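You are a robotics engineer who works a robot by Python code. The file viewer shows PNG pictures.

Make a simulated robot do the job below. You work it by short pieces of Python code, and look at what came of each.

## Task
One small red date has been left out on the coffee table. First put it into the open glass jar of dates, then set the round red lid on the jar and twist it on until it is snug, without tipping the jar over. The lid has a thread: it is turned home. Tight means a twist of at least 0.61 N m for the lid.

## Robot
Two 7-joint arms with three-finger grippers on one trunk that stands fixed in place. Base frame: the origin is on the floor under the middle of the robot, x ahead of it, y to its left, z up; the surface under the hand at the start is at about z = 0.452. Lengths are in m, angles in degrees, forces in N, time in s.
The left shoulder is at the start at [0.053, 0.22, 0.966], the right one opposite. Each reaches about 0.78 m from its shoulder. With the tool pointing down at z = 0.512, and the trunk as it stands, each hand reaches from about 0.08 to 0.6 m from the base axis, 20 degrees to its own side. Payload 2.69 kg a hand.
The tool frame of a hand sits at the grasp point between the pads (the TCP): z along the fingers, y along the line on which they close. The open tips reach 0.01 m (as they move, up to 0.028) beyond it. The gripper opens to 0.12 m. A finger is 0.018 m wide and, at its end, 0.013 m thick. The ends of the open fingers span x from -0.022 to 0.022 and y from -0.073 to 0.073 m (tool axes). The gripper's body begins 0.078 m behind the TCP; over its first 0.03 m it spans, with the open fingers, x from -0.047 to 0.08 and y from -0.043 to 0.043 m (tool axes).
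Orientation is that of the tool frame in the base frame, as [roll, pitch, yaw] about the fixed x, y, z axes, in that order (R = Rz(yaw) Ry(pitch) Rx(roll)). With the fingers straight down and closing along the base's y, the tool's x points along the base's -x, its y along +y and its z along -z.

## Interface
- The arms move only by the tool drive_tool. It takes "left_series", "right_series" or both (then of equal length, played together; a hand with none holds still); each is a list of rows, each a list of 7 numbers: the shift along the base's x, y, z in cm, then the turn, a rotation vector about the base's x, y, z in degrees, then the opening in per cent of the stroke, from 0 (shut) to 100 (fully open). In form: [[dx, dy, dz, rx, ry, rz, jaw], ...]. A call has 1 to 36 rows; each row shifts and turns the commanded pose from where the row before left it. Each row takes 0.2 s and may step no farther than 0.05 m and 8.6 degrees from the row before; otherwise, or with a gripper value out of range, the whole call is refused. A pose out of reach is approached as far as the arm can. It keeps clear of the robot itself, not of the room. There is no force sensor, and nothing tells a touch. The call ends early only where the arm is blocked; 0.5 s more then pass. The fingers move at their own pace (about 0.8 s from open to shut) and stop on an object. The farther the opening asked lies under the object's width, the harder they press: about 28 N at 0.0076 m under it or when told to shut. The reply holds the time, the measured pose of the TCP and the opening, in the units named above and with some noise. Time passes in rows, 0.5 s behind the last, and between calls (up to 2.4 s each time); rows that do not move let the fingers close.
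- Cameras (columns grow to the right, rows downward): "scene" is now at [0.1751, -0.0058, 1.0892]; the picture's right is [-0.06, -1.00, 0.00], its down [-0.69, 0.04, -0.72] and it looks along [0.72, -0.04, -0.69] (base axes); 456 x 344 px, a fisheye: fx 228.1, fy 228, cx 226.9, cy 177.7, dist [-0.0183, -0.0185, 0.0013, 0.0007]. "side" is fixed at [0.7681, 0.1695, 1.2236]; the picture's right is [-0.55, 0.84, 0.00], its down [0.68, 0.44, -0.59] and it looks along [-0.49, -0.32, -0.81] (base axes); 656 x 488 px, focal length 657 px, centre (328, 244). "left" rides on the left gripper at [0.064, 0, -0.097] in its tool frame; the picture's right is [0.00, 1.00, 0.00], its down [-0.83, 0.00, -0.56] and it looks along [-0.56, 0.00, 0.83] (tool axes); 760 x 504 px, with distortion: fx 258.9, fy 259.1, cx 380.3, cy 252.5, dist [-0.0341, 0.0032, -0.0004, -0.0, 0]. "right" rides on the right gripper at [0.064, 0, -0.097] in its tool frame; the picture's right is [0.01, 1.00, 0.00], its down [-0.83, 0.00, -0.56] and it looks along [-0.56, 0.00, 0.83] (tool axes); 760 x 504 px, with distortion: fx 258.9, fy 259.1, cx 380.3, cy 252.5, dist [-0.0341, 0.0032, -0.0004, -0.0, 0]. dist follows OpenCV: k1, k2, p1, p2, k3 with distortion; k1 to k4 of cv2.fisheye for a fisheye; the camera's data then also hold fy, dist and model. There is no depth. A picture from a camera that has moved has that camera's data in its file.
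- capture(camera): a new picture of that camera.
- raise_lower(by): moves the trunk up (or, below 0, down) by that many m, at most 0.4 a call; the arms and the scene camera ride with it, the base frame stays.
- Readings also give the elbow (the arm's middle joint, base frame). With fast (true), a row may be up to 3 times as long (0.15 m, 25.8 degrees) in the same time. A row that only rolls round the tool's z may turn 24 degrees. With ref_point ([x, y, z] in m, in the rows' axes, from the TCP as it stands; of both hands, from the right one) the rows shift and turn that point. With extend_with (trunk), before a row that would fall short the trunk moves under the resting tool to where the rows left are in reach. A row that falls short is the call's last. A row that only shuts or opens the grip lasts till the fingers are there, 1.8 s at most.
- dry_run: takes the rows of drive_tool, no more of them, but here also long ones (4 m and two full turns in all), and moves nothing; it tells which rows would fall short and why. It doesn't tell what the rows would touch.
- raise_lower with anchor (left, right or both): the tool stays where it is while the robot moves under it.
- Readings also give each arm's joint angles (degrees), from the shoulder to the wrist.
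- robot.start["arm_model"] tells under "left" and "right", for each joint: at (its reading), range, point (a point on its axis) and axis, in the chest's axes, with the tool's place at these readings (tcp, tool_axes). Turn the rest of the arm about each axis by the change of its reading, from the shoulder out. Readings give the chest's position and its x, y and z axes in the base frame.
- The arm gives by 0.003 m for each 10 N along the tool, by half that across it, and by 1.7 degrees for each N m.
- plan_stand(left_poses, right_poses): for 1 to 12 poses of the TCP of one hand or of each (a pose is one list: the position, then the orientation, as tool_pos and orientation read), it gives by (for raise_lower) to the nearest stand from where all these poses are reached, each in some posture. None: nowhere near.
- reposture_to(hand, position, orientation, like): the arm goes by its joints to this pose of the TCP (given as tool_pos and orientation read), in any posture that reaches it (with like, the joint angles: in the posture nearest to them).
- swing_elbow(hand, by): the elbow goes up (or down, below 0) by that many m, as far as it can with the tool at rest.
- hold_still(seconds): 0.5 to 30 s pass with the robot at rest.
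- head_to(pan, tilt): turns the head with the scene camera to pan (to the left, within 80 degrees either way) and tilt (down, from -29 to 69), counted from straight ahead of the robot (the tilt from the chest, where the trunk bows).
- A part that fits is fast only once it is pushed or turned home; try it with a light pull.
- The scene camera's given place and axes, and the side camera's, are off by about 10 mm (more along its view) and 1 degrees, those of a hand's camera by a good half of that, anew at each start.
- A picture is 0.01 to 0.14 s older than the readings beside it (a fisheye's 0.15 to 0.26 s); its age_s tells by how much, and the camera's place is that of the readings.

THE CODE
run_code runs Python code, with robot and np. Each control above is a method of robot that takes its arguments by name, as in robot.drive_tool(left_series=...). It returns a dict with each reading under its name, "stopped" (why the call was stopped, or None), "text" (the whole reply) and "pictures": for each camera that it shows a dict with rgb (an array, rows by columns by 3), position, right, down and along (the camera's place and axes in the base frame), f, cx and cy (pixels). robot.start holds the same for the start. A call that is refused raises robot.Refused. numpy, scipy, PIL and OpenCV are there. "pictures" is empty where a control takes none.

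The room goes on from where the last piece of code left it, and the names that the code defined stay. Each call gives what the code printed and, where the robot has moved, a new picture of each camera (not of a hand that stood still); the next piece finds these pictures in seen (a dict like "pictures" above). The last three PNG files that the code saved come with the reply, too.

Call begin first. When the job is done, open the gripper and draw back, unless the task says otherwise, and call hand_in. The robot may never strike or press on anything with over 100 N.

Request:
begin()

```text
The code runs in /workdir/runs/start0.
time_s: 0.0
left_tool_pos: [0.4411, 0.1724, 0.7715]
left_orientation: [-180.0, 0.1, -180.0]
left_width: 0.1198
left_joint angles: [169.5, 2.5, 11.4, 103.7, -13.8, -40.3, 18.2]
left_elbow: [0.2511, 0.2309, 1.18]
right_tool_pos: [0.493, -0.2698, 0.788]
right_orientation: [-180.0, 0.1, 180.0]
right_width: 0.1202
right_joint angles: [164.7, 6.5, -2.4, 87.4, -4.1, -49.9, -3.6]
right_elbow: [0.2689, -0.2536, 1.1599]
trunk travel left (down, up): [-0.338, 0.1]
chest position: [0.0356, -0.0003, 0.9748]
chest axes: [[0.8898, 0.0, -0.4564], [0.0, 1.0, 0.0], [0.4564, 0.0, 0.8898]]
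head pan, tilt: [-3.6, 43.6]
at 0 s; pictures: scene, right, left, side
```

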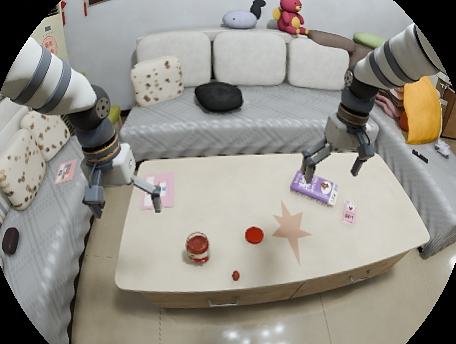

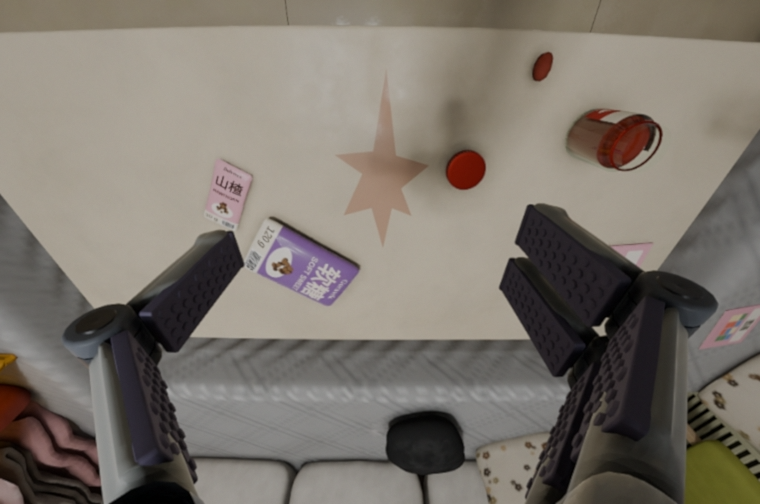

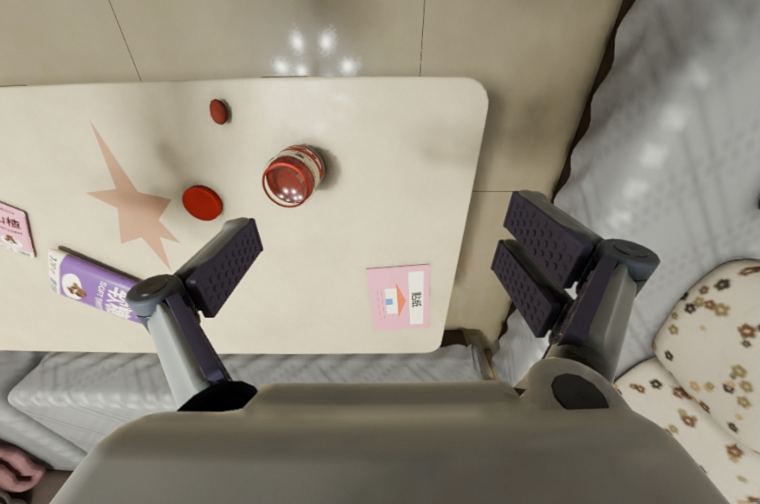

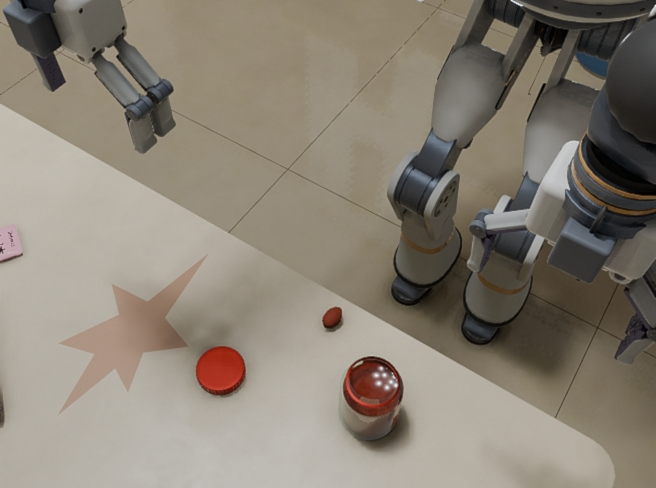

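```python
import cv2, json
from PIL import Image
st=robot.start
print(st.keys())
for k,v in st['pictures'].items():
    print(k,{a:(b if a!='rgb' else b.shape) for a,b in v.items()})
print(st['arm_model'])
def crop(p,box,s,name):
    im=Image.fromarray(p['rgb']).crop(box); im=im.resize((im.width*s,im.height*s),Image.BICUBIC); im.save(name)
crop(st['pictures']['side'],(180,280,440,470),4,'a.png')
crop(st['pictures']['left'],(160,80,360,240),5,'b.png')
crop(st['pictures']['right'],(430,30,690,210),4,'c.png')
```

```text
dict_keys(['stopped', 'text', 'time_s', 'left_tool_pos', 'left_orientation', 'left_width', 'left_joint angles', 'left_elbow', 'right_tool_pos', 'right_orientation', 'right_width', 'right_joint angles', 'right_elbow', 'trunk travel left (down, up)', 'chest position', 'chest axes', 'head pan, tilt', 'pictures', 'arm_model'])
scene {'position': array([ 0.1751, -0.0058,  1.0892]), 'right': array([-0.062 , -0.9981,  0.    ]), 'down': array([-0.6881,  0.0427, -0.7244]), 'along': array([ 0.723 , -0.0449, -0.6894]), 'f': 228.1, 'cx': 226.9, 'cy': 177.7, 'fy': 228.0, 'dist': array([-0.0183, -0.0185,  0.0013,  0.0007]), 'model': 'fisheye', 'age_s': 0.202, 'rgb': (344, 456, 3)}
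right {'position': array([ 0.4283, -0.2704,  0.8845]), 'right': array([-4.7e-03,  1.0e+00, -6.0e-04]), 'down': array([0.8309, 0.0042, 0.5564]), 'along': array([ 0.5564,  0.0022, -0.8309]), 'f': 258.9, 'cx': 380.3, 'cy': 252.5, 'fy': 259.1, 'dist': array([-0.0341,  0.0032, -0.0004, -0.    ,  0.    ]), 'model': 'radial', 'age_s': 0.041, 'rgb': (504, 760, 3)}
left {'position': array([0.3777, 0.1721, 0.8696]), 'right': array([3.9e-03, 1.0e+00, 8.0e-04]), 'down': array([ 0.8317, -0.0037,  0.5552]), 'along': array([ 0.5552, -0.0015, -0.8317]), 'f': 258.9, 'cx': 380.3, 'cy': 252.5, 'fy': 259.1, 'dist': array([-0.0341,  0.0032, -0.0004, -0.    ,  0.    ]), 'model': 'radial', 'age_s': 0.042, 'rgb': (504, 760, 3)}
side {'position': array([0.7681, 0.1695, 1.2236]), 'right': array([-0.5484,  0.8362,  0.    ]), 'down': array([ 0.6772,  0.4441, -0.5867]), 'along': array([-0.4906, -0.3217, -0.8098]), 'f': 657.1, 'cx': 328.0, 'cy': 244.0, 'age_s': 0.019, 'rgb': (488, 656, 3)}
{'left': {'at': [169.45, 2.54, 11.36, 103.65, -13.84, -40.31, 18.17], 'range': [[-66.0, 170.0], [-23.0, 147.0], [-147.0, 147.0], [2.0, 144.0], [-164.0, 164.0], [-115.0, 115.0], [-172.0, 172.0]], 'point': [[0.02, 0.1542, 0.0], [0.02, 0.2202, 0.0], [0.036, 0.2241, 0.0858], [0.1006, 0.2275, 0.2812], [0.1891, 0.2101, 0.2728], [0.3526, 0.1732, 0.2001], [0.3778, 0.1732, 0.1512]], 'axis': [[0.0, -1.0, 0.0], [-0.9831, 0.0, 0.1831], [-0.1829, -0.0443, -0.9821], [0.1857, 0.9794, -0.0787], [-0.895, 0.2017, 0.3979], [-0.2773, -0.9502, -0.1423], [-0.4565, 0.0, 0.8897]], 'slides': [False, False, False, False, False, False, False], 'tcp': [0.4533, 0.1732, 0.004], 'tool_axes': [[-0.8897, -0.0001, -0.4565], [0.0, 1.0, 0.0], [0.4565, 0.0, -0.8897]]}, 'right': {'at': [164.71, 6.48, -2.43, 87.37, -4.08, -49.88, -3.57], 'range': [[-66.0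, 170.0], [-23.0, 147.0], [-147.0, 147.0], [2.0, 144.0], [-164.0, 164.0], [-115.0, 115.0], [-172.0, 172.0]], 'point': [[0.02, -0.1542, 0.0], [0.02, -0.2202, 0.0], [0.0429, -0.2301, 0.0837], [0.1236, -0.2543, 0.2715], [0.2135, -0.2615, 0.2797], [0.3914, -0.2701, 0.2388], [0.4165, -0.2701, 0.1899]], 'axis': [[0.0, -1.0, 0.0], [0.9646, 0.0, -0.2637], [0.2621, -0.1128, 0.9584], [0.0707, 0.9927, 0.0975], [0.9735, -0.0473, -0.2239], [-0.055, -0.9981, -0.0282], [0.4574, -0.0001, -0.8893]], 'slides': [False, False, False, False, False, False, False], 'tcp': [0.4922, -0.2701, 0.0428], 'tool_axes': [[-0.8893, -0.0004, -0.4574], [-0.0004, 1.0, -0.0003], [0.4574, -0.0001, -0.8893]]}}
at 0 s; pictures: a.png, b.png, c.png
```

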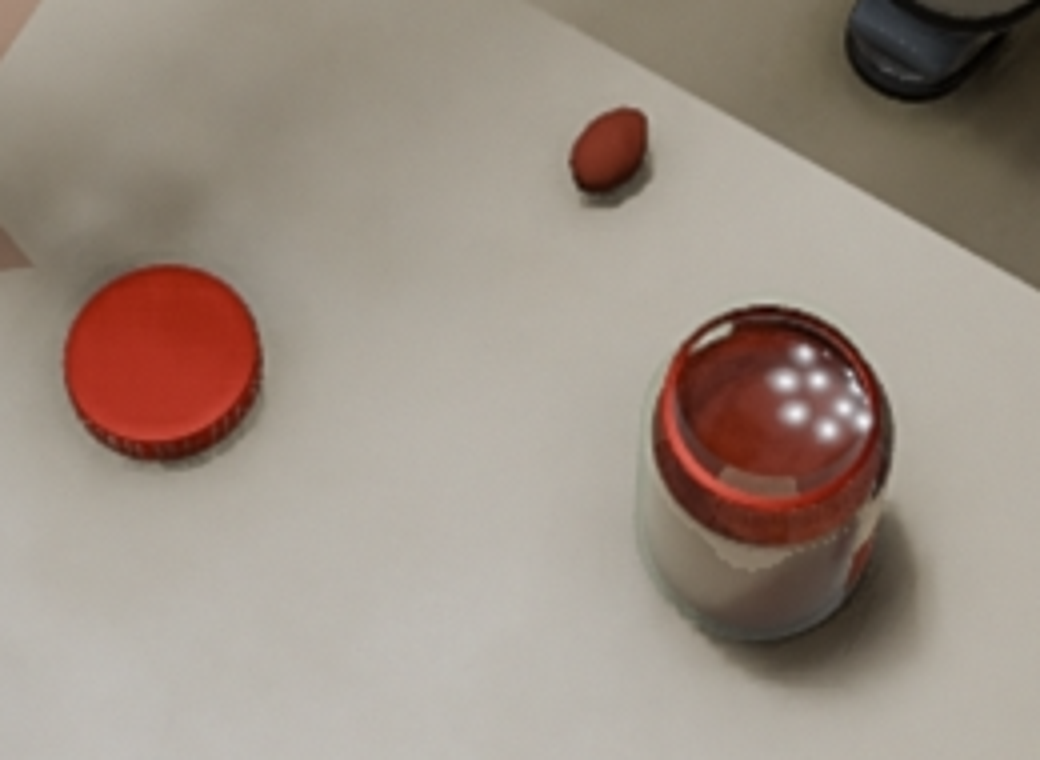

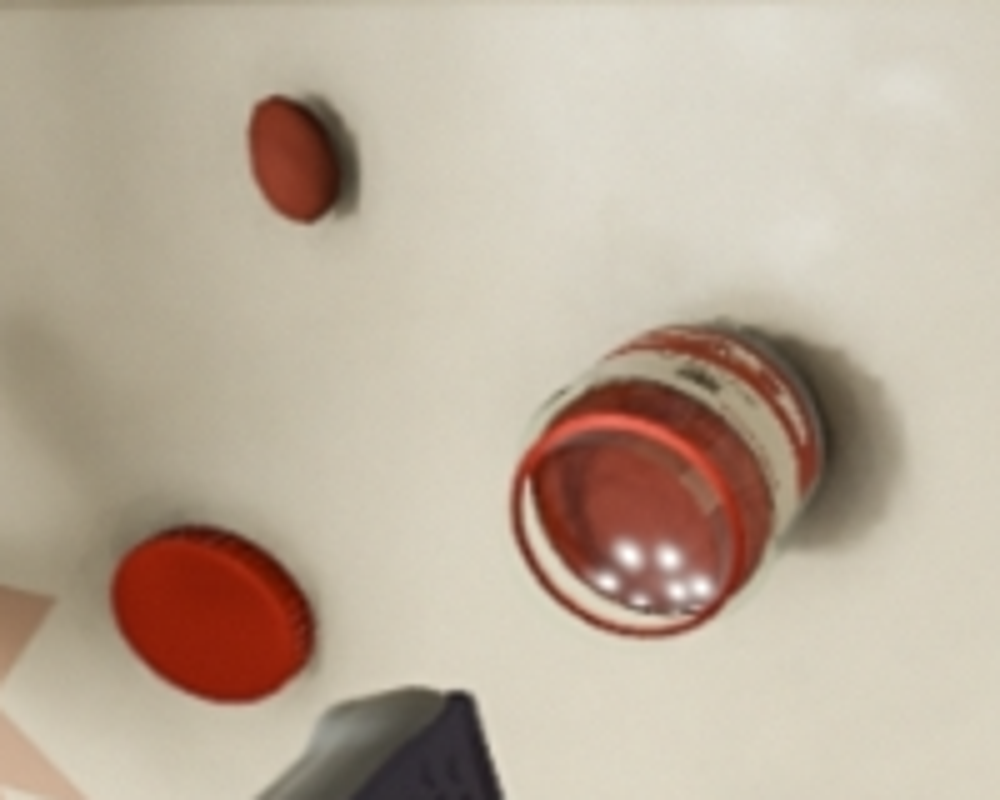

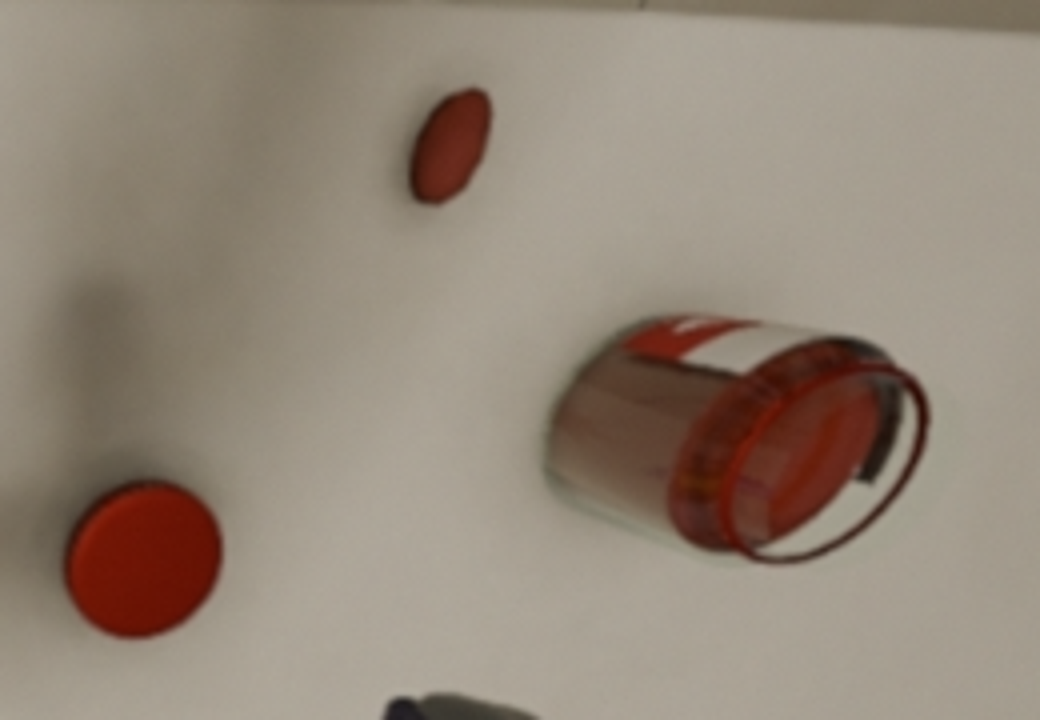

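```python
from scipy.spatial.transform import Rotation as Rot
from scipy.optimize import least_squares
np.set_printoptions(precision=4,suppress=True,linewidth=150)
def KD(p):
    K=np.array([[p['f'],0,p['cx']],[0,p.get('fy',p['f']),p['cy']],[0,0,1.]])
    return K,p.get('dist',None),p.get('model',None)
def norm_pts(p,uv):
    uv=np.array(uv,float).reshape(-1,1,2); K,d,m=KD(p)
    if m=='fisheye': n=cv2.fisheye.undistortPoints(uv,K,np.array(d,float))
    elif d is not None: n=cv2.undistortPointsIter(uv,K,np.array(d,float),None,None,(3,50,1e-9))
    else: n=cv2.undistortPoints(uv,K,None)
    return n.reshape(-1,2)
def Rc(p): return np.stack([p['right'],p['down'],p['along']],1)
def ray(p,uv):
    n=norm_pts(p,uv); d=np.c_[n,np.ones(len(n))]@Rc(p).T
    return d/np.linalg.norm(d,axis=1,keepdims=True)
def onz(p,uv,z):
    d=ray(p,uv); t=(z-p['position'][2])/d[:,2]; return p['position']+d*t[:,None]
def proj(p,X):
    X=np.array(X,float).reshape(-1,3); Xc=(X-p['position'])@Rc(p); K,d,m=KD(p)
    if m=='fisheye': uv,_=cv2.fisheye.projectPoints(Xc.reshape(-1,1,3),np.zeros(3),np.zeros(3),K,np.array(d,float))
    else: uv,_=cv2.projectPoints(Xc,np.zeros(3),np.zeros(3),K,None if d is None else np.array(d,float))
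    return uv.reshape(-1,2)
def tri(obs):
    A=np.zeros((3,3));b=np.zeros(3)
    for p,uv in obs:
        d=ray(p,uv)[0];M=np.eye(3)-np.outer(d,d);A+=M;b+=M@p['position']
    X=np.linalg.solve(A,b)
    return X,[proj(p,X)[0]-np.array(uv) for p,uv in obs]
P=st['pictures']
print('date',tri([(P['side'],(332.3,317.5)),(P['left'],(218.8,111.8)),(P['right'],(542.5,66.5)),(P['scene'],(235.5,275))]))
print('lid',tri([(P['side'],(220.5,368)),(P['left'],(201.5,204)),(P['right'],(466,170.5)),(P['scene'],(254.5,234))]))
print('rim',tri([(P['side'],(373.5,382)),(P['left'],(286.3,185)),(P['right'],(637,146)),(P['scene'],(197.5,242))]))
print(onz(P['side'],[(196.5,368),(245,368)],0.467))
print(onz(P['side'],[(347,382),(400.5,382)],0.56))
crop(P['scene'],(170,210,290,300),8,'a.png')
```

```text
date (array([ 0.4118, -0.0523,  0.4753]), [array([3.328 , 3.0431]), array([-2.2171,  2.2343]), array([3.4642, 3.3616]), array([2.6975, 2.2134])])
lid (array([ 0.5483, -0.1277,  0.4745]), [array([3.6794, 4.6926]), array([-1.0306,  2.5462]), array([4.0497, 1.327 ]), array([3.6014, 1.7077])])
rim (array([0.4895, 0.0511, 0.5517]), [array([3.621 , 1.7921]), array([-1.1682,  2.0389]), array([ 0.6492, -0.1701]), array([1.1873, 0.5831])])
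[[ 0.5601 -0.1636  0.467 ]
 [ 0.5268 -0.1128  0.467 ]]
[[0.509  0.0242 0.56  ]
 [0.4773 0.0726 0.56  ]]
at 0 s; pictures: a.png
```

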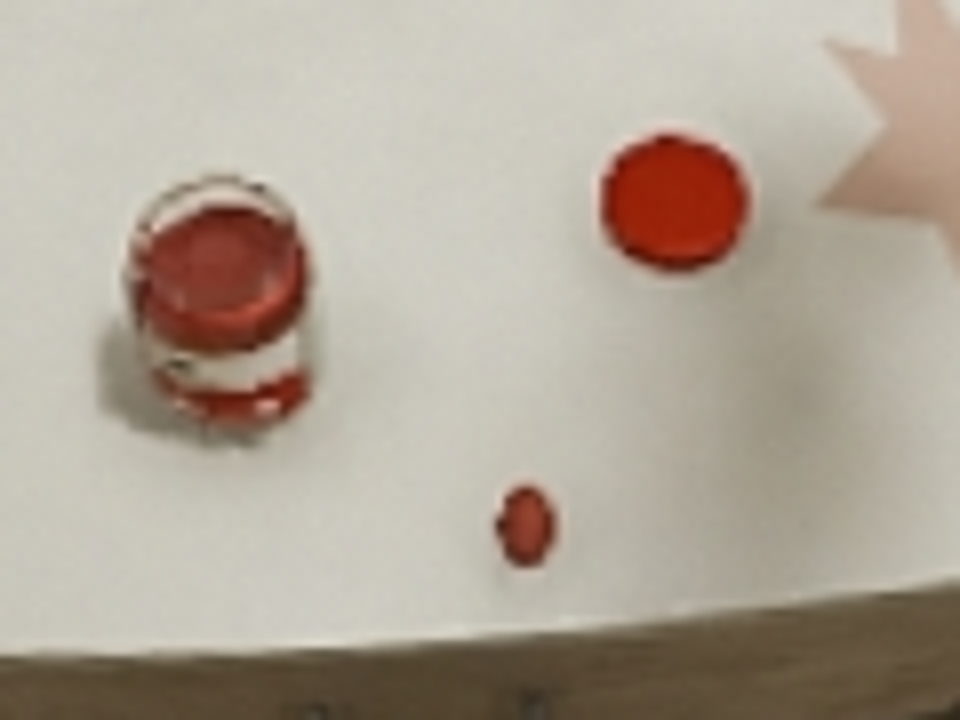

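```python
def R_of(o): return Rot.from_euler('xyz',o,degrees=True).as_matrix()
def eul(R): return Rot.from_matrix(R).as_euler('xyz',degrees=True)
def Rz(a): return Rot.from_euler('z',a,degrees=True).as_matrix()
def Ry(a): return Rot.from_euler('y',a,degrees=True).as_matrix()
def Rx(a): return Rot.from_euler('x',a,degrees=True).as_matrix()
DOWN=np.diag([-1.,1,-1])
def side_R(az,tilt,camup=True):
    # fingers point at azimuth az, tilted down by tilt
    z=Rz(az)@np.array([np.cos(np.radians(tilt)),0,-np.sin(np.radians(tilt))])
    y=Rz(az)@np.array([0,1.,0])
    if camup: y=-y
    x=np.cross(y,z); return np.stack([x,y,z],1)
def pose(p,R): return list(map(float,p))+list(map(float,eul(R)))
print(side_R(-60,15,True), side_R(-60,15,False))
rp=[pose([0.41,-0.052,0.475],DOWN),pose([0.548,-0.128,0.475],DOWN),pose([0.49,0.05,0.56],DOWN),pose([0.49,0.05,0.62],DOWN)]
print(robot.plan_stand(right_poses=rp)['text'])
for az in (-30,-45,-60,-90):
  for cu in (True,False):
    for tl in (5,20):
      r=robot.plan_stand(left_poses=[pose([0.49,0.05,0.505],side_R(az,tl,cu))],right_poses=rp)
      print(az,cu,tl,r['text'][:200])
```

```text
[[ 0.1294 -0.866   0.483 ]
 [-0.2241 -0.5    -0.8365]
 [ 0.9659 -0.     -0.2588]] [[-0.1294  0.866   0.483 ]
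 [ 0.2241  0.5    -0.8365]
 [-0.9659  0.     -0.2588]]
by: -0.3
-30 True 5 by: -0.3
-30 True 20 by: -0.2
-30 False 5 by: -0.3
-30 False 20 by: -0.2
-45 True 5 by: -0.3
-45 True 20 by: -0.3
-45 False 5 by: -0.3
-45 False 20 by: -0.3
-60 True 5 by: -0.3
-60 True 20 by: -0.3
-60 False 5 by: -0.3
-60 False 20 by: -0.3
-90 True 5 by: -0.3
-90 True 20 by: -0.3
-90 False 5 by: -0.3
-90 False 20 by: -0.3
at 0 s; pictures: scene, side
```

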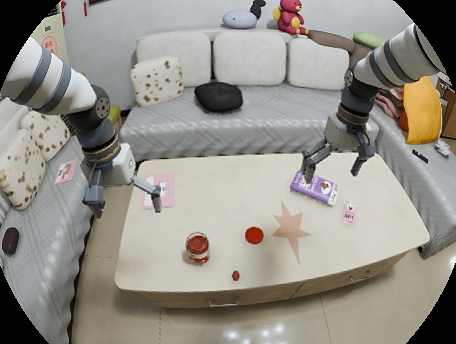

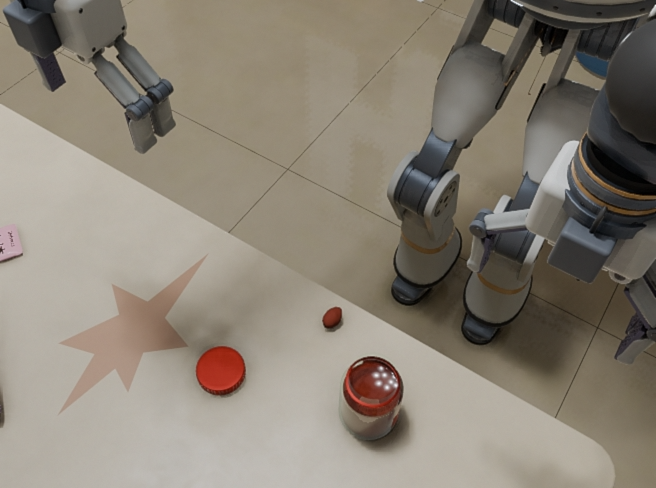

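```python
for q in rp:
    print(q, robot.plan_stand(right_poses=[q])['text'])
for az in (-30,-45,-60,-90):
  for cu in (True,False):
    print(az,cu,[robot.plan_stand(left_poses=[pose([0.49,0.05,0.505],side_R(az,tl,cu))])['text'] for tl in (5,20,35)])
r=robot.dry_run(right_series=[[-8.3,21.8,-10,0,0,0,100],[0,0,-21,0,0,0,100],[13.8,-7.6,0,0,0,0,100],[0,0,15,0,0,0,100],[-5.8,17.8,0,0,0,0,100]])
print(r['text'])
```

```text
[0.41, -0.052, 0.475, 180.0, 0.0, 180.0] by: -0.1
[0.548, -0.128, 0.475, 180.0, 0.0, 180.0] by: -0.3
[0.49, 0.05, 0.56, 180.0, 0.0, 180.0] by: -0.3
[0.49, 0.05, 0.62, 180.0, 0.0, 180.0] by: -0.2
-30 True ['by: -0.1', 'by: -0.1', 'by: 0.0']
-30 False ['by: -0.1', 'by: -0.1', 'by: 0.0']
-45 True ['by: -0.1', 'by: -0.1', 'by: -0.1']
-45 False ['by: -0.1', 'by: -0.1', 'by: -0.1']
-60 True ['by: -0.2', 'by: -0.1', 'by: -0.1']
-60 False ['by: -0.2', 'by: -0.1', 'by: -0.1']
-90 True ['by: -0.3', 'by: -0.2', 'by: -0.2']
-90 False ['by: -0.3', 'by: -0.2', 'by: -0.2']
right hand would fall short: row 3 (row 3: the arm is stretched; short by 0.01 m and 0.0 degrees; another posture of the arm reaches the last pose; with extend_with the robot looks for a place from which the rows are in reach)
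at 0 s; pictures: scene, side
```

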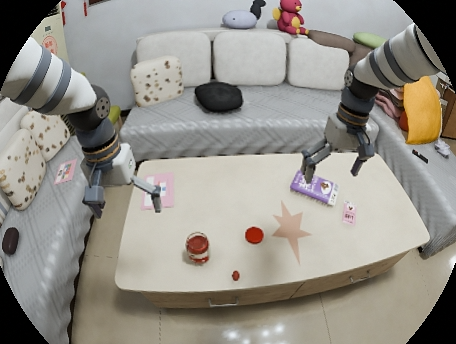

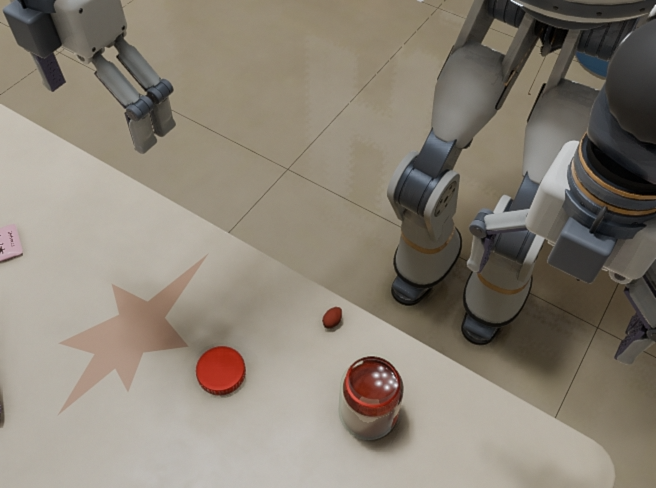

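```python
S={'last':st}
CMD={h:{'p':np.array(st[h+'_tool_pos'],float),'R':R_of(st[h+'_orientation']),'jaw':100.} for h in('left','right')}
def meas(h,r=None):
    r=r or S['last']; return np.array(r[h+'_tool_pos'],float),R_of(r[h+'_orientation'])
def sync(h=None):
    for k in ([h] if h else ['left','right']):
        p,R=meas(k); CMD[k]['p']=p; CMD[k]['R']=R
def show(r=None,hs=('left','right')):
    r=r or S['last']
    print('t',r['time_s'],'stopped',r['stopped'])
    for h in hs: print(' ',h,np.array(r[h+'_tool_pos']),np.array(r[h+'_orientation']),'w',r[h+'_width'],'q',np.array(r[h+'_joint angles']))
def rows_to(h,p=None,R=None,jaw=None,v=0.025,w=7.,n=None):
    c=CMD[h]; p=c['p'] if p is None else np.array(p,float); R=c['R'] if R is None else R; jaw=c['jaw'] if jaw is None else jaw
    dp=p-c['p']; rv=Rot.from_matrix(R@c['R'].T).as_rotvec(degrees=True)
    if n is None: n=max(1,int(np.ceil(np.linalg.norm(dp)/v)),int(np.ceil(np.linalg.norm(rv)/w)))
    return [[*map(float,dp*100/n),*map(float,rv/n),float(jaw)] for _ in range(n)],p,R,jaw
def move(h,p=None,R=None,jaw=None,v=0.025,w=7.,n=None,pad=0,quiet=False,**kw):
    rows,p,R,jaw=rows_to(h,p,R,jaw,v,w,n)
    rows+= [[0,0,0,0,0,0,float(jaw)]]*pad
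    for i in range(0,len(rows),36):
        r=robot.drive_tool(**{h+'_series':rows[i:i+36]},**kw); S['last']=r
        if r['stopped']:
            print('STOP',r['text']); sync(h); CMD[h]['jaw']=jaw; return r
    CMD[h].update(p=p,R=R,jaw=jaw)
    mp,mR=meas(h)
    if not quiet: print(h,'at',mp,np.array(r[h+'_orientation']),'w',r[h+'_width'],'err mm',((mp-p)*1000).round(1),'deg',Rot.from_matrix(mR@R.T).as_rotvec(degrees=True).round(2))
    return r
VIEWS=[]
def snap(cam,tag=None):
    r=robot.capture(camera=cam); p=dict(r['pictures'][cam])
    if 'left_tool_pos' in r: S['last']=r
    p['cam']=cam; p['read']={k:v for k,v in S['last'].items() if k!='pictures'}; p['tag']=tag
    VIEWS.append(p); return p
for k in ('right','left','side','scene'):
    p=dict(st['pictures'][k]); p['cam']=k; p['read']={a:b for a,b in st.items() if a!='pictures'}; p['tag']='start'; VIEWS.append(p)
r=move('right',[0.45,-0.14,0.68],DOWN,pad=2)
print(r['text'], r['pictures'].keys())
r=robot.capture(camera='right'); print(r.keys(), r['text'])
p=snap('right')
```

```text
right at [ 0.4479 -0.1406  0.6822] [-179.9    0.   180. ] w 0.1202 err mm [-2.1 -0.6  2.2] deg [-0.1  0.  -0. ]
time_s: 2.0
left_tool_pos: [0.4411, 0.1725, 0.7716]
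left_orientation: [-180.0, 0.1, -180.0]
left_width: 0.1198
left_joint angles: [169.5, 2.5, 11.4, 103.7, -13.8, -40.3, 18.2]
left_elbow: [0.2531, 0.2256, 1.1791]
right_tool_pos: [0.4479, -0.1406, 0.6822]
right_orientation: [-179.9, 0.0, 180.0]
right_width: 0.1202
right_joint angles: [155.7, -9.9, 6.2, 98.5, 2.4, -29.3, 9.6]
right_elbow: [0.293, -0.1677, 1.1201]
right joints allow a turn about the tool's z of: [190.0, -230.0]
trunk travel left (down, up): [-0.338, 0.1]
chest position: [0.0356, -0.0003, 0.9748]
chest axes: [[0.8898, 0.0, -0.4563], [0.0, 1.0, 0.0], [0.4563, 0.0, 0.8898]]
head pan, tilt: [-3.6, 43.6] dict_keys([])
dict_keys(['stopped', 'text', 'taken', 'pictures']) taken
at 2 s; pictures: scene, right, side
```

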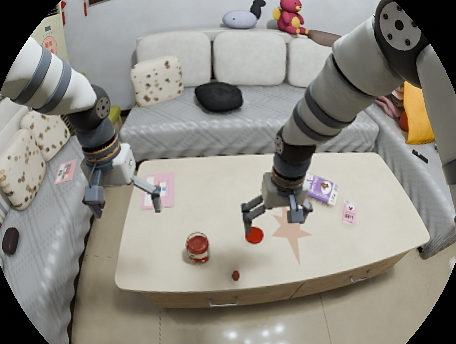

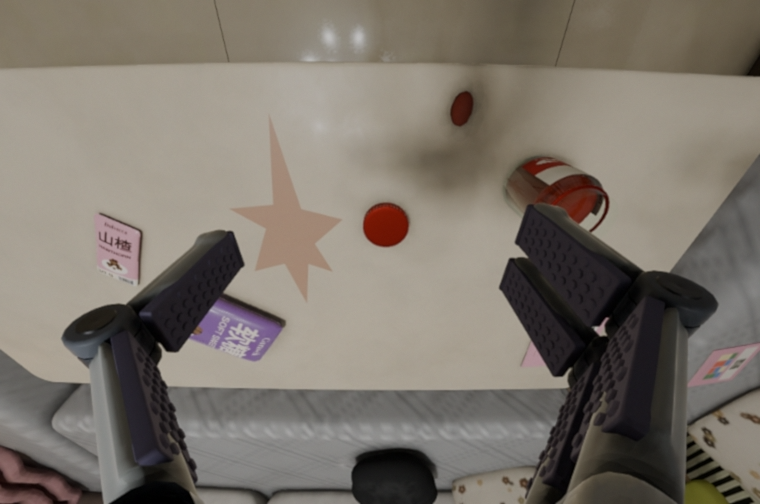

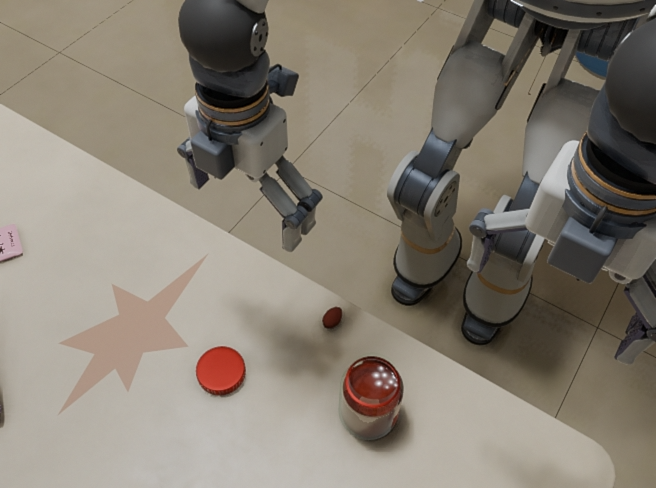

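```python
poses=[([0.48,-0.16,0.62],Rz(45)@DOWN),([0.50,-0.14,0.60],Rz(90)@DOWN),([0.52,-0.15,0.56],DOWN),([0.50,-0.16,0.60],Rz(-50)@DOWN),([0.49,-0.17,0.62],Rz(-90)@DOWN),([0.47,-0.12,0.62],Ry(20)@DOWN),([0.45,-0.10,0.62],Rx(20)@DOWN)]
ims=[]
for q,R in poses:
    r=move('right',q,R,pad=2)
    if r['stopped']: break
    ims.append(snap('right','cal')['rgb'])
def sheet(ims,nc,name):
    ims=list(ims)
    while len(ims)%nc: ims.append(np.zeros_like(ims[0]))
    Image.fromarray(np.vstack([np.hstack(ims[i:i+nc]) for i in range(0,len(ims),nc)])).save(name)
sheet(ims[:4],2,'a.png'); sheet(ims[4:],2,'b.png')
```

```text
right at [ 0.4816 -0.1603  0.6212] [-179.8    0.  -134.8] w 0.1202 err mm [ 1.6 -0.3  1.2] deg [-0.14 -0.14  0.2 ]
right at [ 0.5009 -0.1423  0.5994] [179.9  -0.1 -89.9] w 0.1202 err mm [ 0.9 -2.3 -0.6] deg [-0.1  0.1  0.1]
right at [ 0.5192 -0.1511  0.5617] [179.9  -0.1 179.7] w 0.1202 err mm [-0.8 -1.1  1.7] deg [ 0.1  0.1 -0.3]
right at [ 0.5009 -0.1626  0.6023] [-179.9   -0.3  129.9] w 0.1202 err mm [ 0.9 -2.6  2.3] deg [ 0.17  0.27 -0.1 ]
right at [ 0.4911 -0.1713  0.6196] [179.6  -0.1  90.2] w 0.1202 err mm [ 1.1 -1.3 -0.4] deg [ 0.1 -0.4  0.2]
right at [ 0.4711 -0.1206  0.62  ] [-180.   -20.2 -179.7] w 0.1202 err mm [ 1.1 -0.6  0. ] deg [-0.   0.2  0.3]
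right at [ 0.4509 -0.1018  0.6192] [ 159.9    0.1 -179.9] w 0.1202 err mm [ 0.9 -1.8 -0.8] deg [ 0.1 -0.1  0.1]
at 19 s; pictures: scene, right, side, a.png, b.png
```

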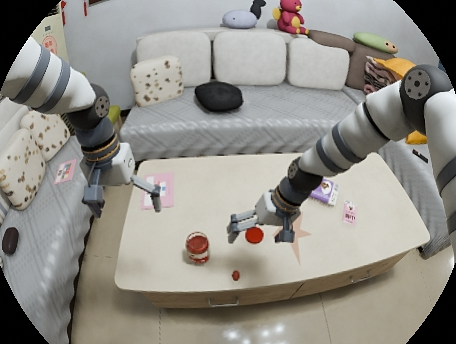

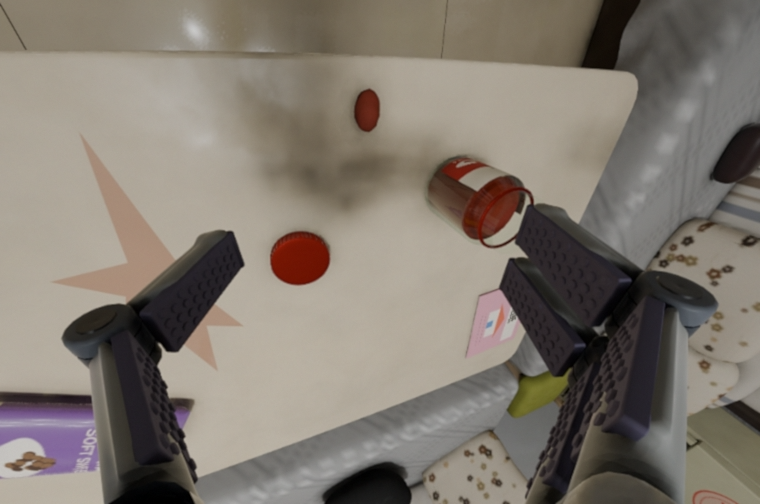

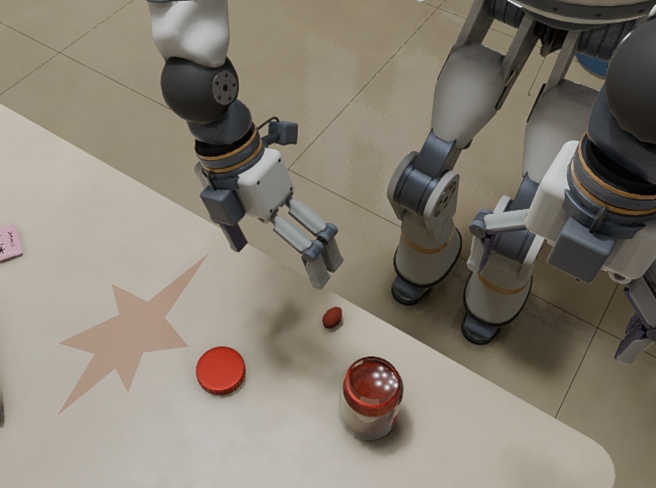

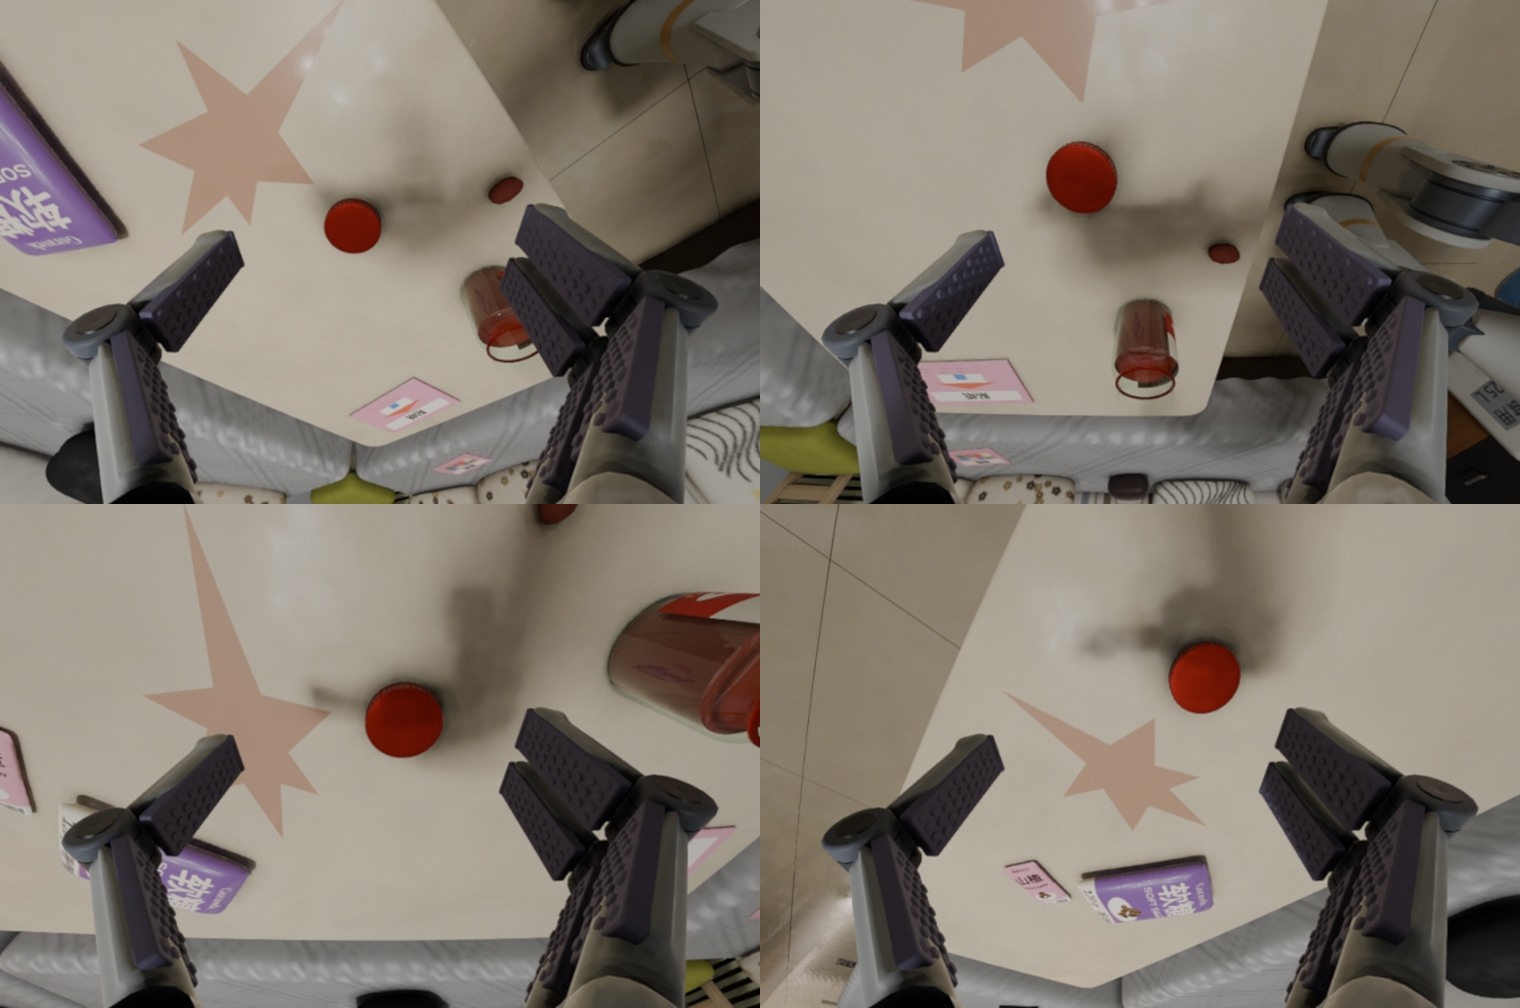

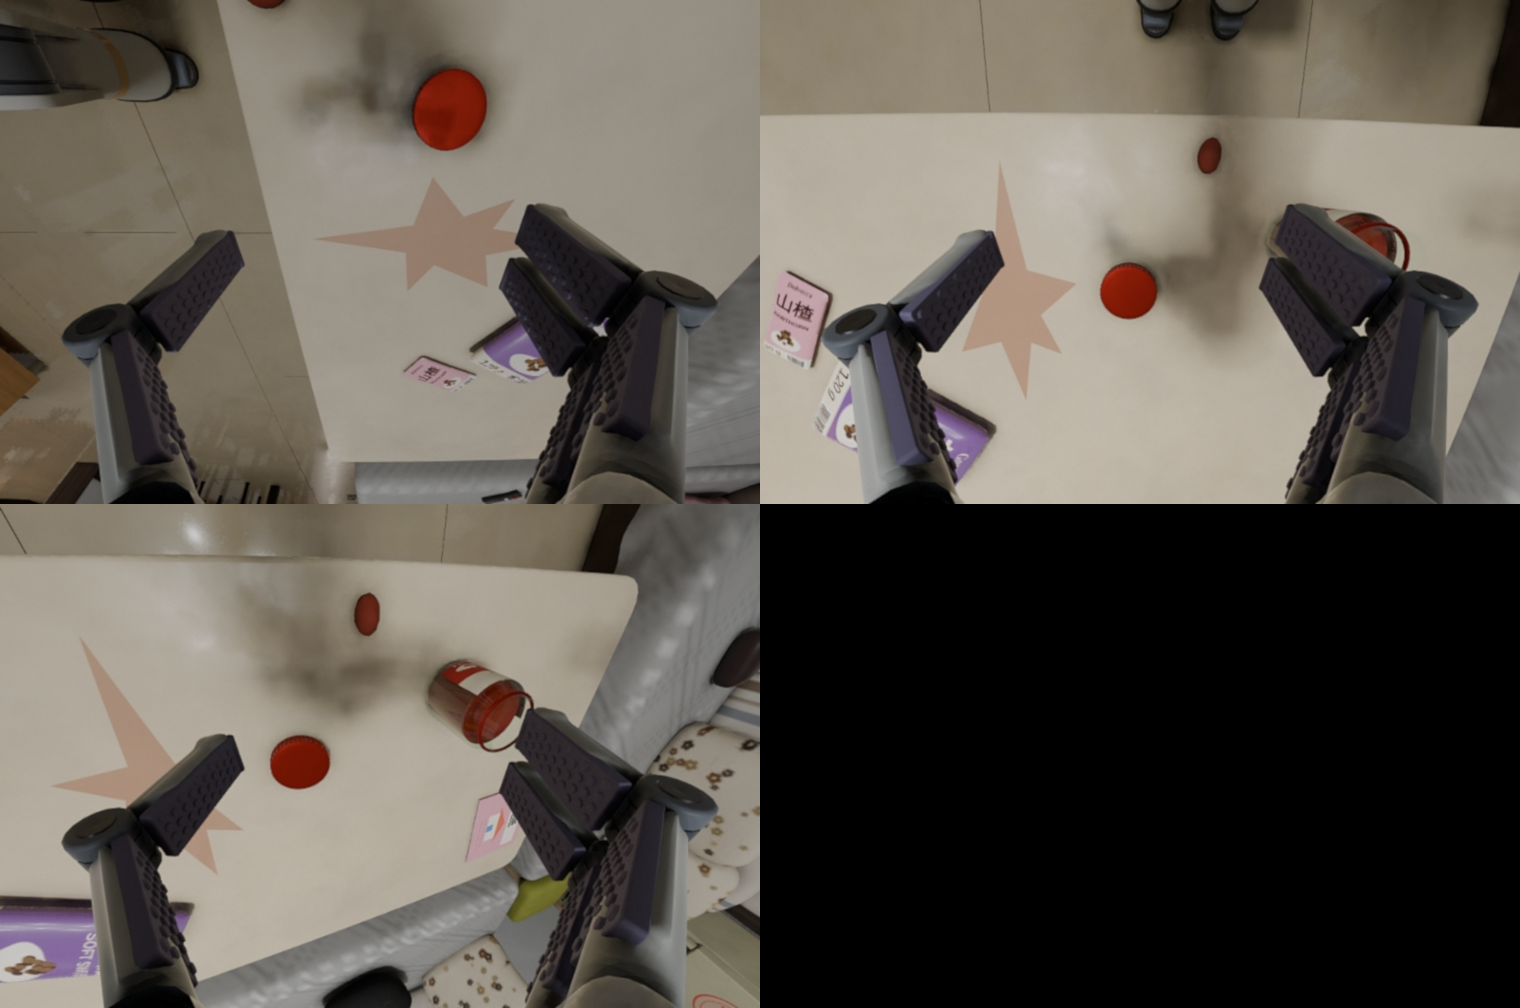

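```python
print([(i,v['cam'],v['tag']) for i,v in enumerate(VIEWS)])
OBS={0:dict(A=(386,69),B=(428,166),C=(411,215),D=(383,246),E=(344,215),F=(336,155)),
1:dict(A=(90,121),B=(172,200),C=(179,242),E=(121,243),F=(86,193)),
2:dict(A=(207,255),B=(188,346),C=(129,390),D=(60,413),E=(60,343),F=(112,284)),
4:dict(A=(269,115),B=(342,219),C=(333,271),D=(307,301),E=(254,270),F=(231,209)),
5:dict(B=(315,184),C=(251,226),D=(183,234),E=(138,145),F=(177,40)),
6:dict(B=(323,103),C=(202,73)),
7:dict(B=(332,209),C=(319,290),D=(283,335),F=(142,191)),
8:dict(A=(243,187),B=(395,214),C=(440,273),D=(445,321),E=(373,326),F=(275,291)),
9:dict(A=(313,239),B=(433,177),C=(515,199),E=(487,287),F=(407,291)),
10:dict(A=(240,161),B=(316,283),C=(302,353),D=(267,400),E=(202,351)),
11:dict(A=(79,132),C=(244,326),D=(217,371),F=(51,282))}
CAL={k:np.zeros(6) for k in('right','left','side','scene')}
def cor(p,c=None,cam=None):
    c=CAL[cam or p['cam']] if c is None else c
    R=Rc(p); U,_,Vt=np.linalg.svd(R); R=U@Vt
    q=dict(p); q['position']=p['position']+R@c[:3]; R2=R@Rot.from_rotvec(c[3:]).as_matrix()
    q['right'],q['down'],q['along']=R2.T; return q
names='ABCDEF'
x0=np.r_[np.zeros(18),np.concatenate([onz(VIEWS[4],OBS[4][n],0.452)[0,:2] for n in names]),0.452]
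def res(x):
    c={'right':x[:6],'left':x[6:12],'side':x[12:18]}; pts=x[18:30].reshape(6,2); out=[]
    for i,o in OBS.items():
        q=cor(VIEWS[i],c[VIEWS[i]['cam']])
        for n,uv in o.items(): out+=list(proj(q,[*pts[names.index(n)],x[30]])[0]-uv)
    for k in c: out+=list(c[k][:3]/0.008)+list(c[k][3:]/0.015)
    return np.array(out)
s=least_squares(res,x0,loss='soft_l1'); x=s.x
print(x[:6],x[6:12],x[12:18],x[18:30].reshape(6,2),x[30]); print(np.std(s.fun),np.abs(s.fun).max())
CAL['right'],CAL['left'],CAL['side']=x[:6],x[6:12],x[12:18]; TIPS=x[18:30].reshape(6,2); ZT=x[30]
# rectified top view
def topview(p,x0,x1,y0,y1,z,res=0.0005):
    xs=np.arange(x1,x0,-res); ys=np.arange(y1,y0,-res); X,Y=np.meshgrid(xs,ys,indexing='ij')
    uv=proj(p,np.c_[X.ravel(),Y.ravel(),np.full(X.size,z)]).reshape(*X.shape,2).astype(np.float32)
    return cv2.remap(p['rgb'],uv[...,0],uv[...,1],cv2.INTER_CUBIC)
sheet([topview(cor(VIEWS[i]),0.36,0.70,-0.36,0.0,ZT) for i in (4,2)],2,'a.png')
```

```text
[(0, 'right', 'start'), (1, 'left', 'start'), (2, 'side', 'start'), (3, 'scene', 'start'), (4, 'right', None), (5, 'right', 'cal'), (6, 'right', 'cal'), (7, 'right', 'cal'), (8, 'right', 'cal'), (9, 'right', 'cal'), (10, 'right', 'cal'), (11, 'right', 'cal')]
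[-0.0002 -0.0053  0.0112 -0.002   0.0103 -0.0006] [ 0.0034 -0.     -0.0042  0.0014  0.0065 -0.0012] [ 0.0006  0.0037 -0.006  -0.0062  0.0068 -0.0026] [[ 0.4166 -0.2589]
 [ 0.5439 -0.1877]
 [ 0.6321 -0.2089]
 [ 0.6989 -0.2585]
 [ 0.6321 -0.3295]
 [ 0.5288 -0.3359]] 0.4523071631293143
2.6118138988592725 28.497053518816415
at 19 s; pictures: a.png
```

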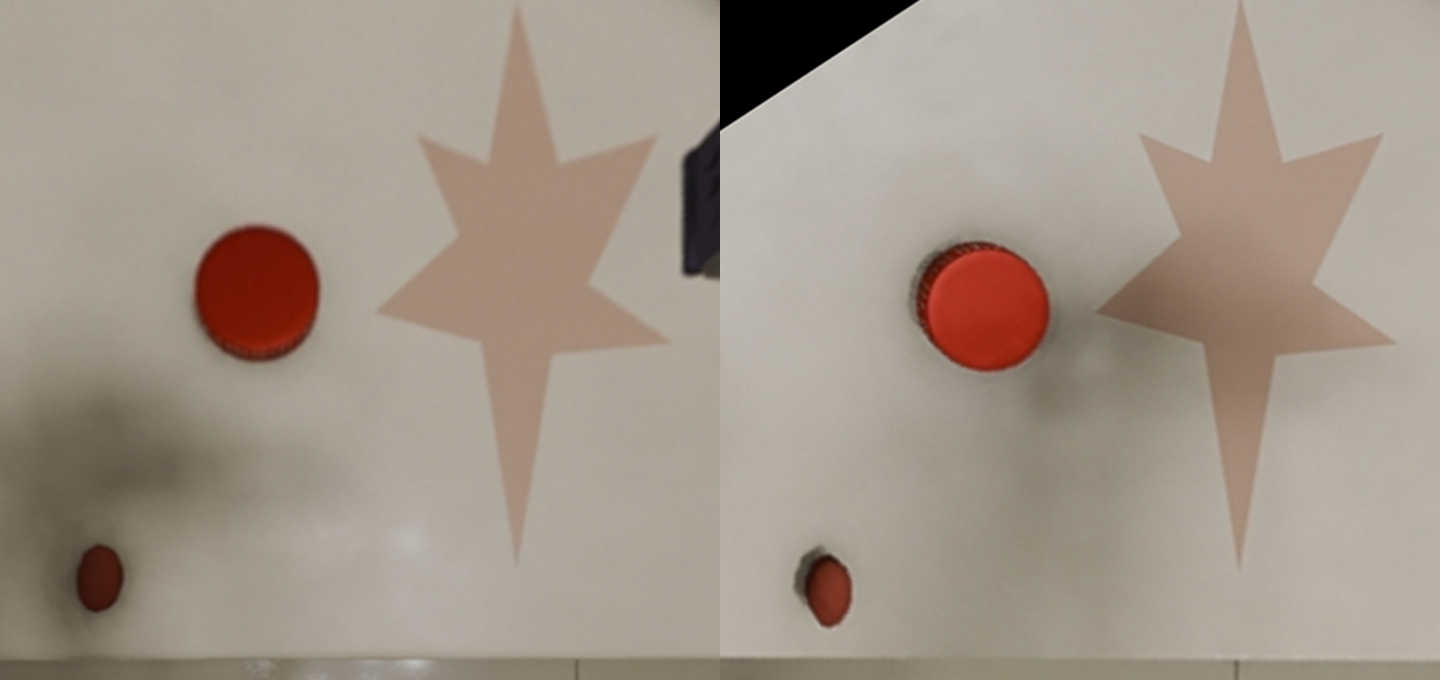

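```python
from scipy.ndimage import map_coordinates
sp=np.array([(517,568),(483,343),(375,313),(458,235),(418,134),(488,163),(517,2),(558,163),(659,135),(589,285),(671,342),(552,353)],float)
STAR=np.c_[0.70-sp[:,1]*0.0005,-sp[:,0]*0.0005]
def star_edges(p,hw=4.):
    q=cor(p); img=p['rgb'].astype(float); out=[]; cen=STAR.mean(0); H,W=img.shape[:2]
    for k in range(12):
        a,b=STAR[k],STAR[(k+1)%12]
        ts=np.linspace(0.15,0.6,10) if k%2 else np.linspace(0.4,0.85,10)
        for t in ts:
            m=a+(b-a)*t; e=(b-a)/np.linalg.norm(b-a); no=np.array([-e[1],e[0]])
            if no@(m-cen)<0 and False: no=-no
            P3=np.array([[*m,ZT],[*(m+e*0.002),ZT]])
            if ((P3[0]-q['position'])@q['along'])<0.03: continue
            uv=proj(q,P3); 
            if not(8<uv[0,0]<W-8 and 8<uv[0,1]<H-8): continue
            d=uv[1]-uv[0]; d/=np.linalg.norm(d); n=np.array([-d[1],d[0]])
            s_=np.linspace(-hw,hw,33); pp=uv[0]+s_[:,None]*n
            pr=np.stack([np.mean([map_coordinates(img[...,c],[pp[:,1]+o*d[1],pp[:,0]+o*d[0]],order=1) for o in(-1,0,1)],0) for c in range(3)],1)
            c0,c1=pr[:4].mean(0),pr[-4:].mean(0)
            if c0[1]>c1[1]: cs,ct=c1,c0
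            else: cs,ct=c0,c1
            if not(1.12<cs[0]/cs[1]<1.35 and 1.0<ct[0]/ct[1]<1.11 and ct[1]/ct[2]>1.0 and 0.7<cs[1]/ct[1]<0.93 and cs[1]>70): continue
            g=(pr[:,1]-c0[1])/(c1[1]-c0[1]); 
            s0=hw-np.trapezoid(g,s_) if hasattr(np,'trapezoid') else hw-np.trapz(g,s_)
            if abs(s0)<hw-1.5: out.append((k,uv[0]+s0*n))
    return out
def refine(idx,cams,fixstar=False):
    global STAR,ZT
    E={i:star_edges(VIEWS[i]) for i in idx}; E={i:e for i,e in E.items() if len(e)>8}
    N={i:(np.array([k for k,_ in e]),norm_pts(VIEWS[i],[u for _,u in e])) for i,e in E.items()}
    ii=list(N); nc=len(cams)
    def res(x,det=False):
        c={k:x[6*j:6*j+6] for j,k in enumerate(cams)}; stx=x[6*nc:6*nc+24].reshape(12,2); z=x[6*nc+24]; pv=x[6*nc+25:].reshape(-1,6); out=[];dd={}
        for j,i in enumerate(ii):
            q=cor(VIEWS[i],c[VIEWS[i]['cam']]+pv[j]); ks,n=N[i]
            V=(np.c_[stx,np.full(12,z)]-q['position'])@Rc(q)
            l=np.cross(V[ks],V[(ks+1)%12]); r_=(l[:,0]*n[:,0]+l[:,1]*n[:,1]+l[:,2])/np.hypot(l[:,0],l[:,1])*q['f']
            out.append(r_/0.5); dd[i]=(len(r_),round(float(r_.std()),2),(pv[j][:3]*1000).round(1),np.degrees(pv[j][3:]).round(2))
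            out.append(pv[j][:3]/0.0003); out.append(pv[j][3:]/0.001)
        for k in c: out.append(c[k][:3]/0.008); out.append(c[k][3:]/0.015)
        if det: return dd
        return np.concatenate(out)
    x0=np.r_[np.concatenate([CAL[k] for k in cams]),STAR.ravel(),ZT,np.zeros(6*len(ii))]
    s=least_squares(res,x0,loss='soft_l1',x_scale=0.001); x=s.x
    for j,k in enumerate(cams): CAL[k]=x[6*j:6*j+6]; print(k,(CAL[k][:3]*1000).round(1),np.degrees(CAL[k][3:]).round(2))
    STAR=x[6*nc:6*nc+24].reshape(12,2); ZT=x[6*nc+24]; print('ZT',ZT)
    return res(x,True)
for it in range(2): dd=refine([0,1,2]+list(range(4,12)),['right','left','side'])
for k,v in dd.items(): print(k,v)
```

```text
right [ 1.3 -5.4 11. ] [-0.14  0.42 -0.11]
left [-0.1  0.8 -2. ] [0.01 0.5  0.1 ]
side [-0.4  1.   1.2] [-0.59  0.31 -0.35]
ZT 0.45134692829761375
right [ 1.5 -5.3 11. ] [-0.12  0.41 -0.1 ]
left [ 0.6  0.7 -2.6] [0.   0.51 0.1 ]
side [-1.4  1.3  0.7] [-0.58  0.38 -0.34]
ZT 0.45101874843799683
0 (118, 0.15, array([ 0.1,  0.1, -0.1]), array([-0.03,  0.06,  0.01]))
1 (120, 0.15, array([ 0.,  0., -0.]), array([0., 0., 0.]))
2 (117, 0.09, array([-0.,  0.,  0.]), array([-0.,  0., -0.]))
4 (120, 0.09, array([-0.5, -0.1, -0.1]), array([ 0.05, -0.09, -0.03]))
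5 (113, 0.11, array([-0. , -0.2,  0.1]), array([ 0.02,  0.01, -0.  ]))
6 (40, 0.12, array([-0.1,  0.4, -0. ]), array([-0.03, -0.03, -0.02]))
7 (100, 0.1, array([-0.1, -0.4, -0.5]), array([ 0.08, -0.03, -0.  ]))
8 (120, 0.08, array([ 0.3, -0. , -0.1]), array([-0.02,  0.03,  0.04]))
9 (110, 0.08, array([0.1, 0.2, 0.2]), array([-0.02, -0.  ,  0.01]))
10 (94, 0.15, array([-0.1,  0.1,  0.1]), array([ 0.01,  0.01, -0.03]))
11 (77, 0.11, array([ 0.2, -0.1,  0.2]), array([-0.03,  0.02,  0.04]))
at 19 s; pictures: none, as the robot has not moved
```

```python
move('right',[0.40,-0.33,0.70],DOWN)
poses=[([0.45,0.05,0.68],DOWN),([0.46,0.03,0.65],Rz(-50)@DOWN),([0.46,0.0,0.64],Rz(-100)@DOWN),([0.46,-0.04,0.63],Rz(-60)@Ry(-15)@DOWN),([0.47,-0.04,0.64],Rz(20)@DOWN),([0.47,0.03,0.66],Rz(70)@DOWN)]
ims=[]
for q,R in poses:
    rows,_,_,_=rows_to('left',q,R)
    d=robot.dry_run(left_series=rows[:36])['text']
    if 'short' in d: print(d); continue
    r=move('left',q,R,pad=2)
    if r['stopped']: break
    ims.append(snap('left','cal')['rgb'])
sheet(ims[:4],2,'a.png'); sheet(ims[4:],2,'b.png') if len(ims)>4 else None
```

```text
right at [ 0.3986 -0.33    0.6992] [179.6   0.  180. ] w 0.1202 err mm [-1.4  0.  -0.8] deg [ 0.4 -0.  -0. ]
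left at [0.4506 0.0497 0.6785] [ 179.9    0.  -180. ] w 0.1198 err mm [ 0.6 -0.3 -1.5] deg [0.1 0.  0. ]
left at [0.4599 0.0304 0.6487] [-179.9    0.   129.8] w 0.1198 err mm [-0.1  0.4 -1.3] deg [-0.06  0.08 -0.2 ]
left at [ 0.459  -0.0003  0.639 ] [179.8  -0.1  79.7] w 0.1198 err mm [-1.  -0.3 -1. ] deg [ 0.06 -0.21 -0.3 ]
left at [ 0.4612 -0.0396  0.6291] [179.9  14.7 119.9] w 0.1198 err mm [ 1.2  0.4 -0.9] deg [ 0.31  0.07 -0.07]
left at [ 0.4707 -0.0402  0.6377] [-179.8   -0.2 -160. ] w 0.1198 err mm [ 0.7 -0.2 -2.3] deg [-0.26  0.12  0.  ]
left at [0.4679 0.0321 0.6581] [-179.8   -0.1 -110.1] w 0.1198 err mm [-2.1  2.1 -1.9] deg [-0.16 -0.15 -0.1 ]
at 34 s; pictures: scene, right, left, side, a.png, b.png
```

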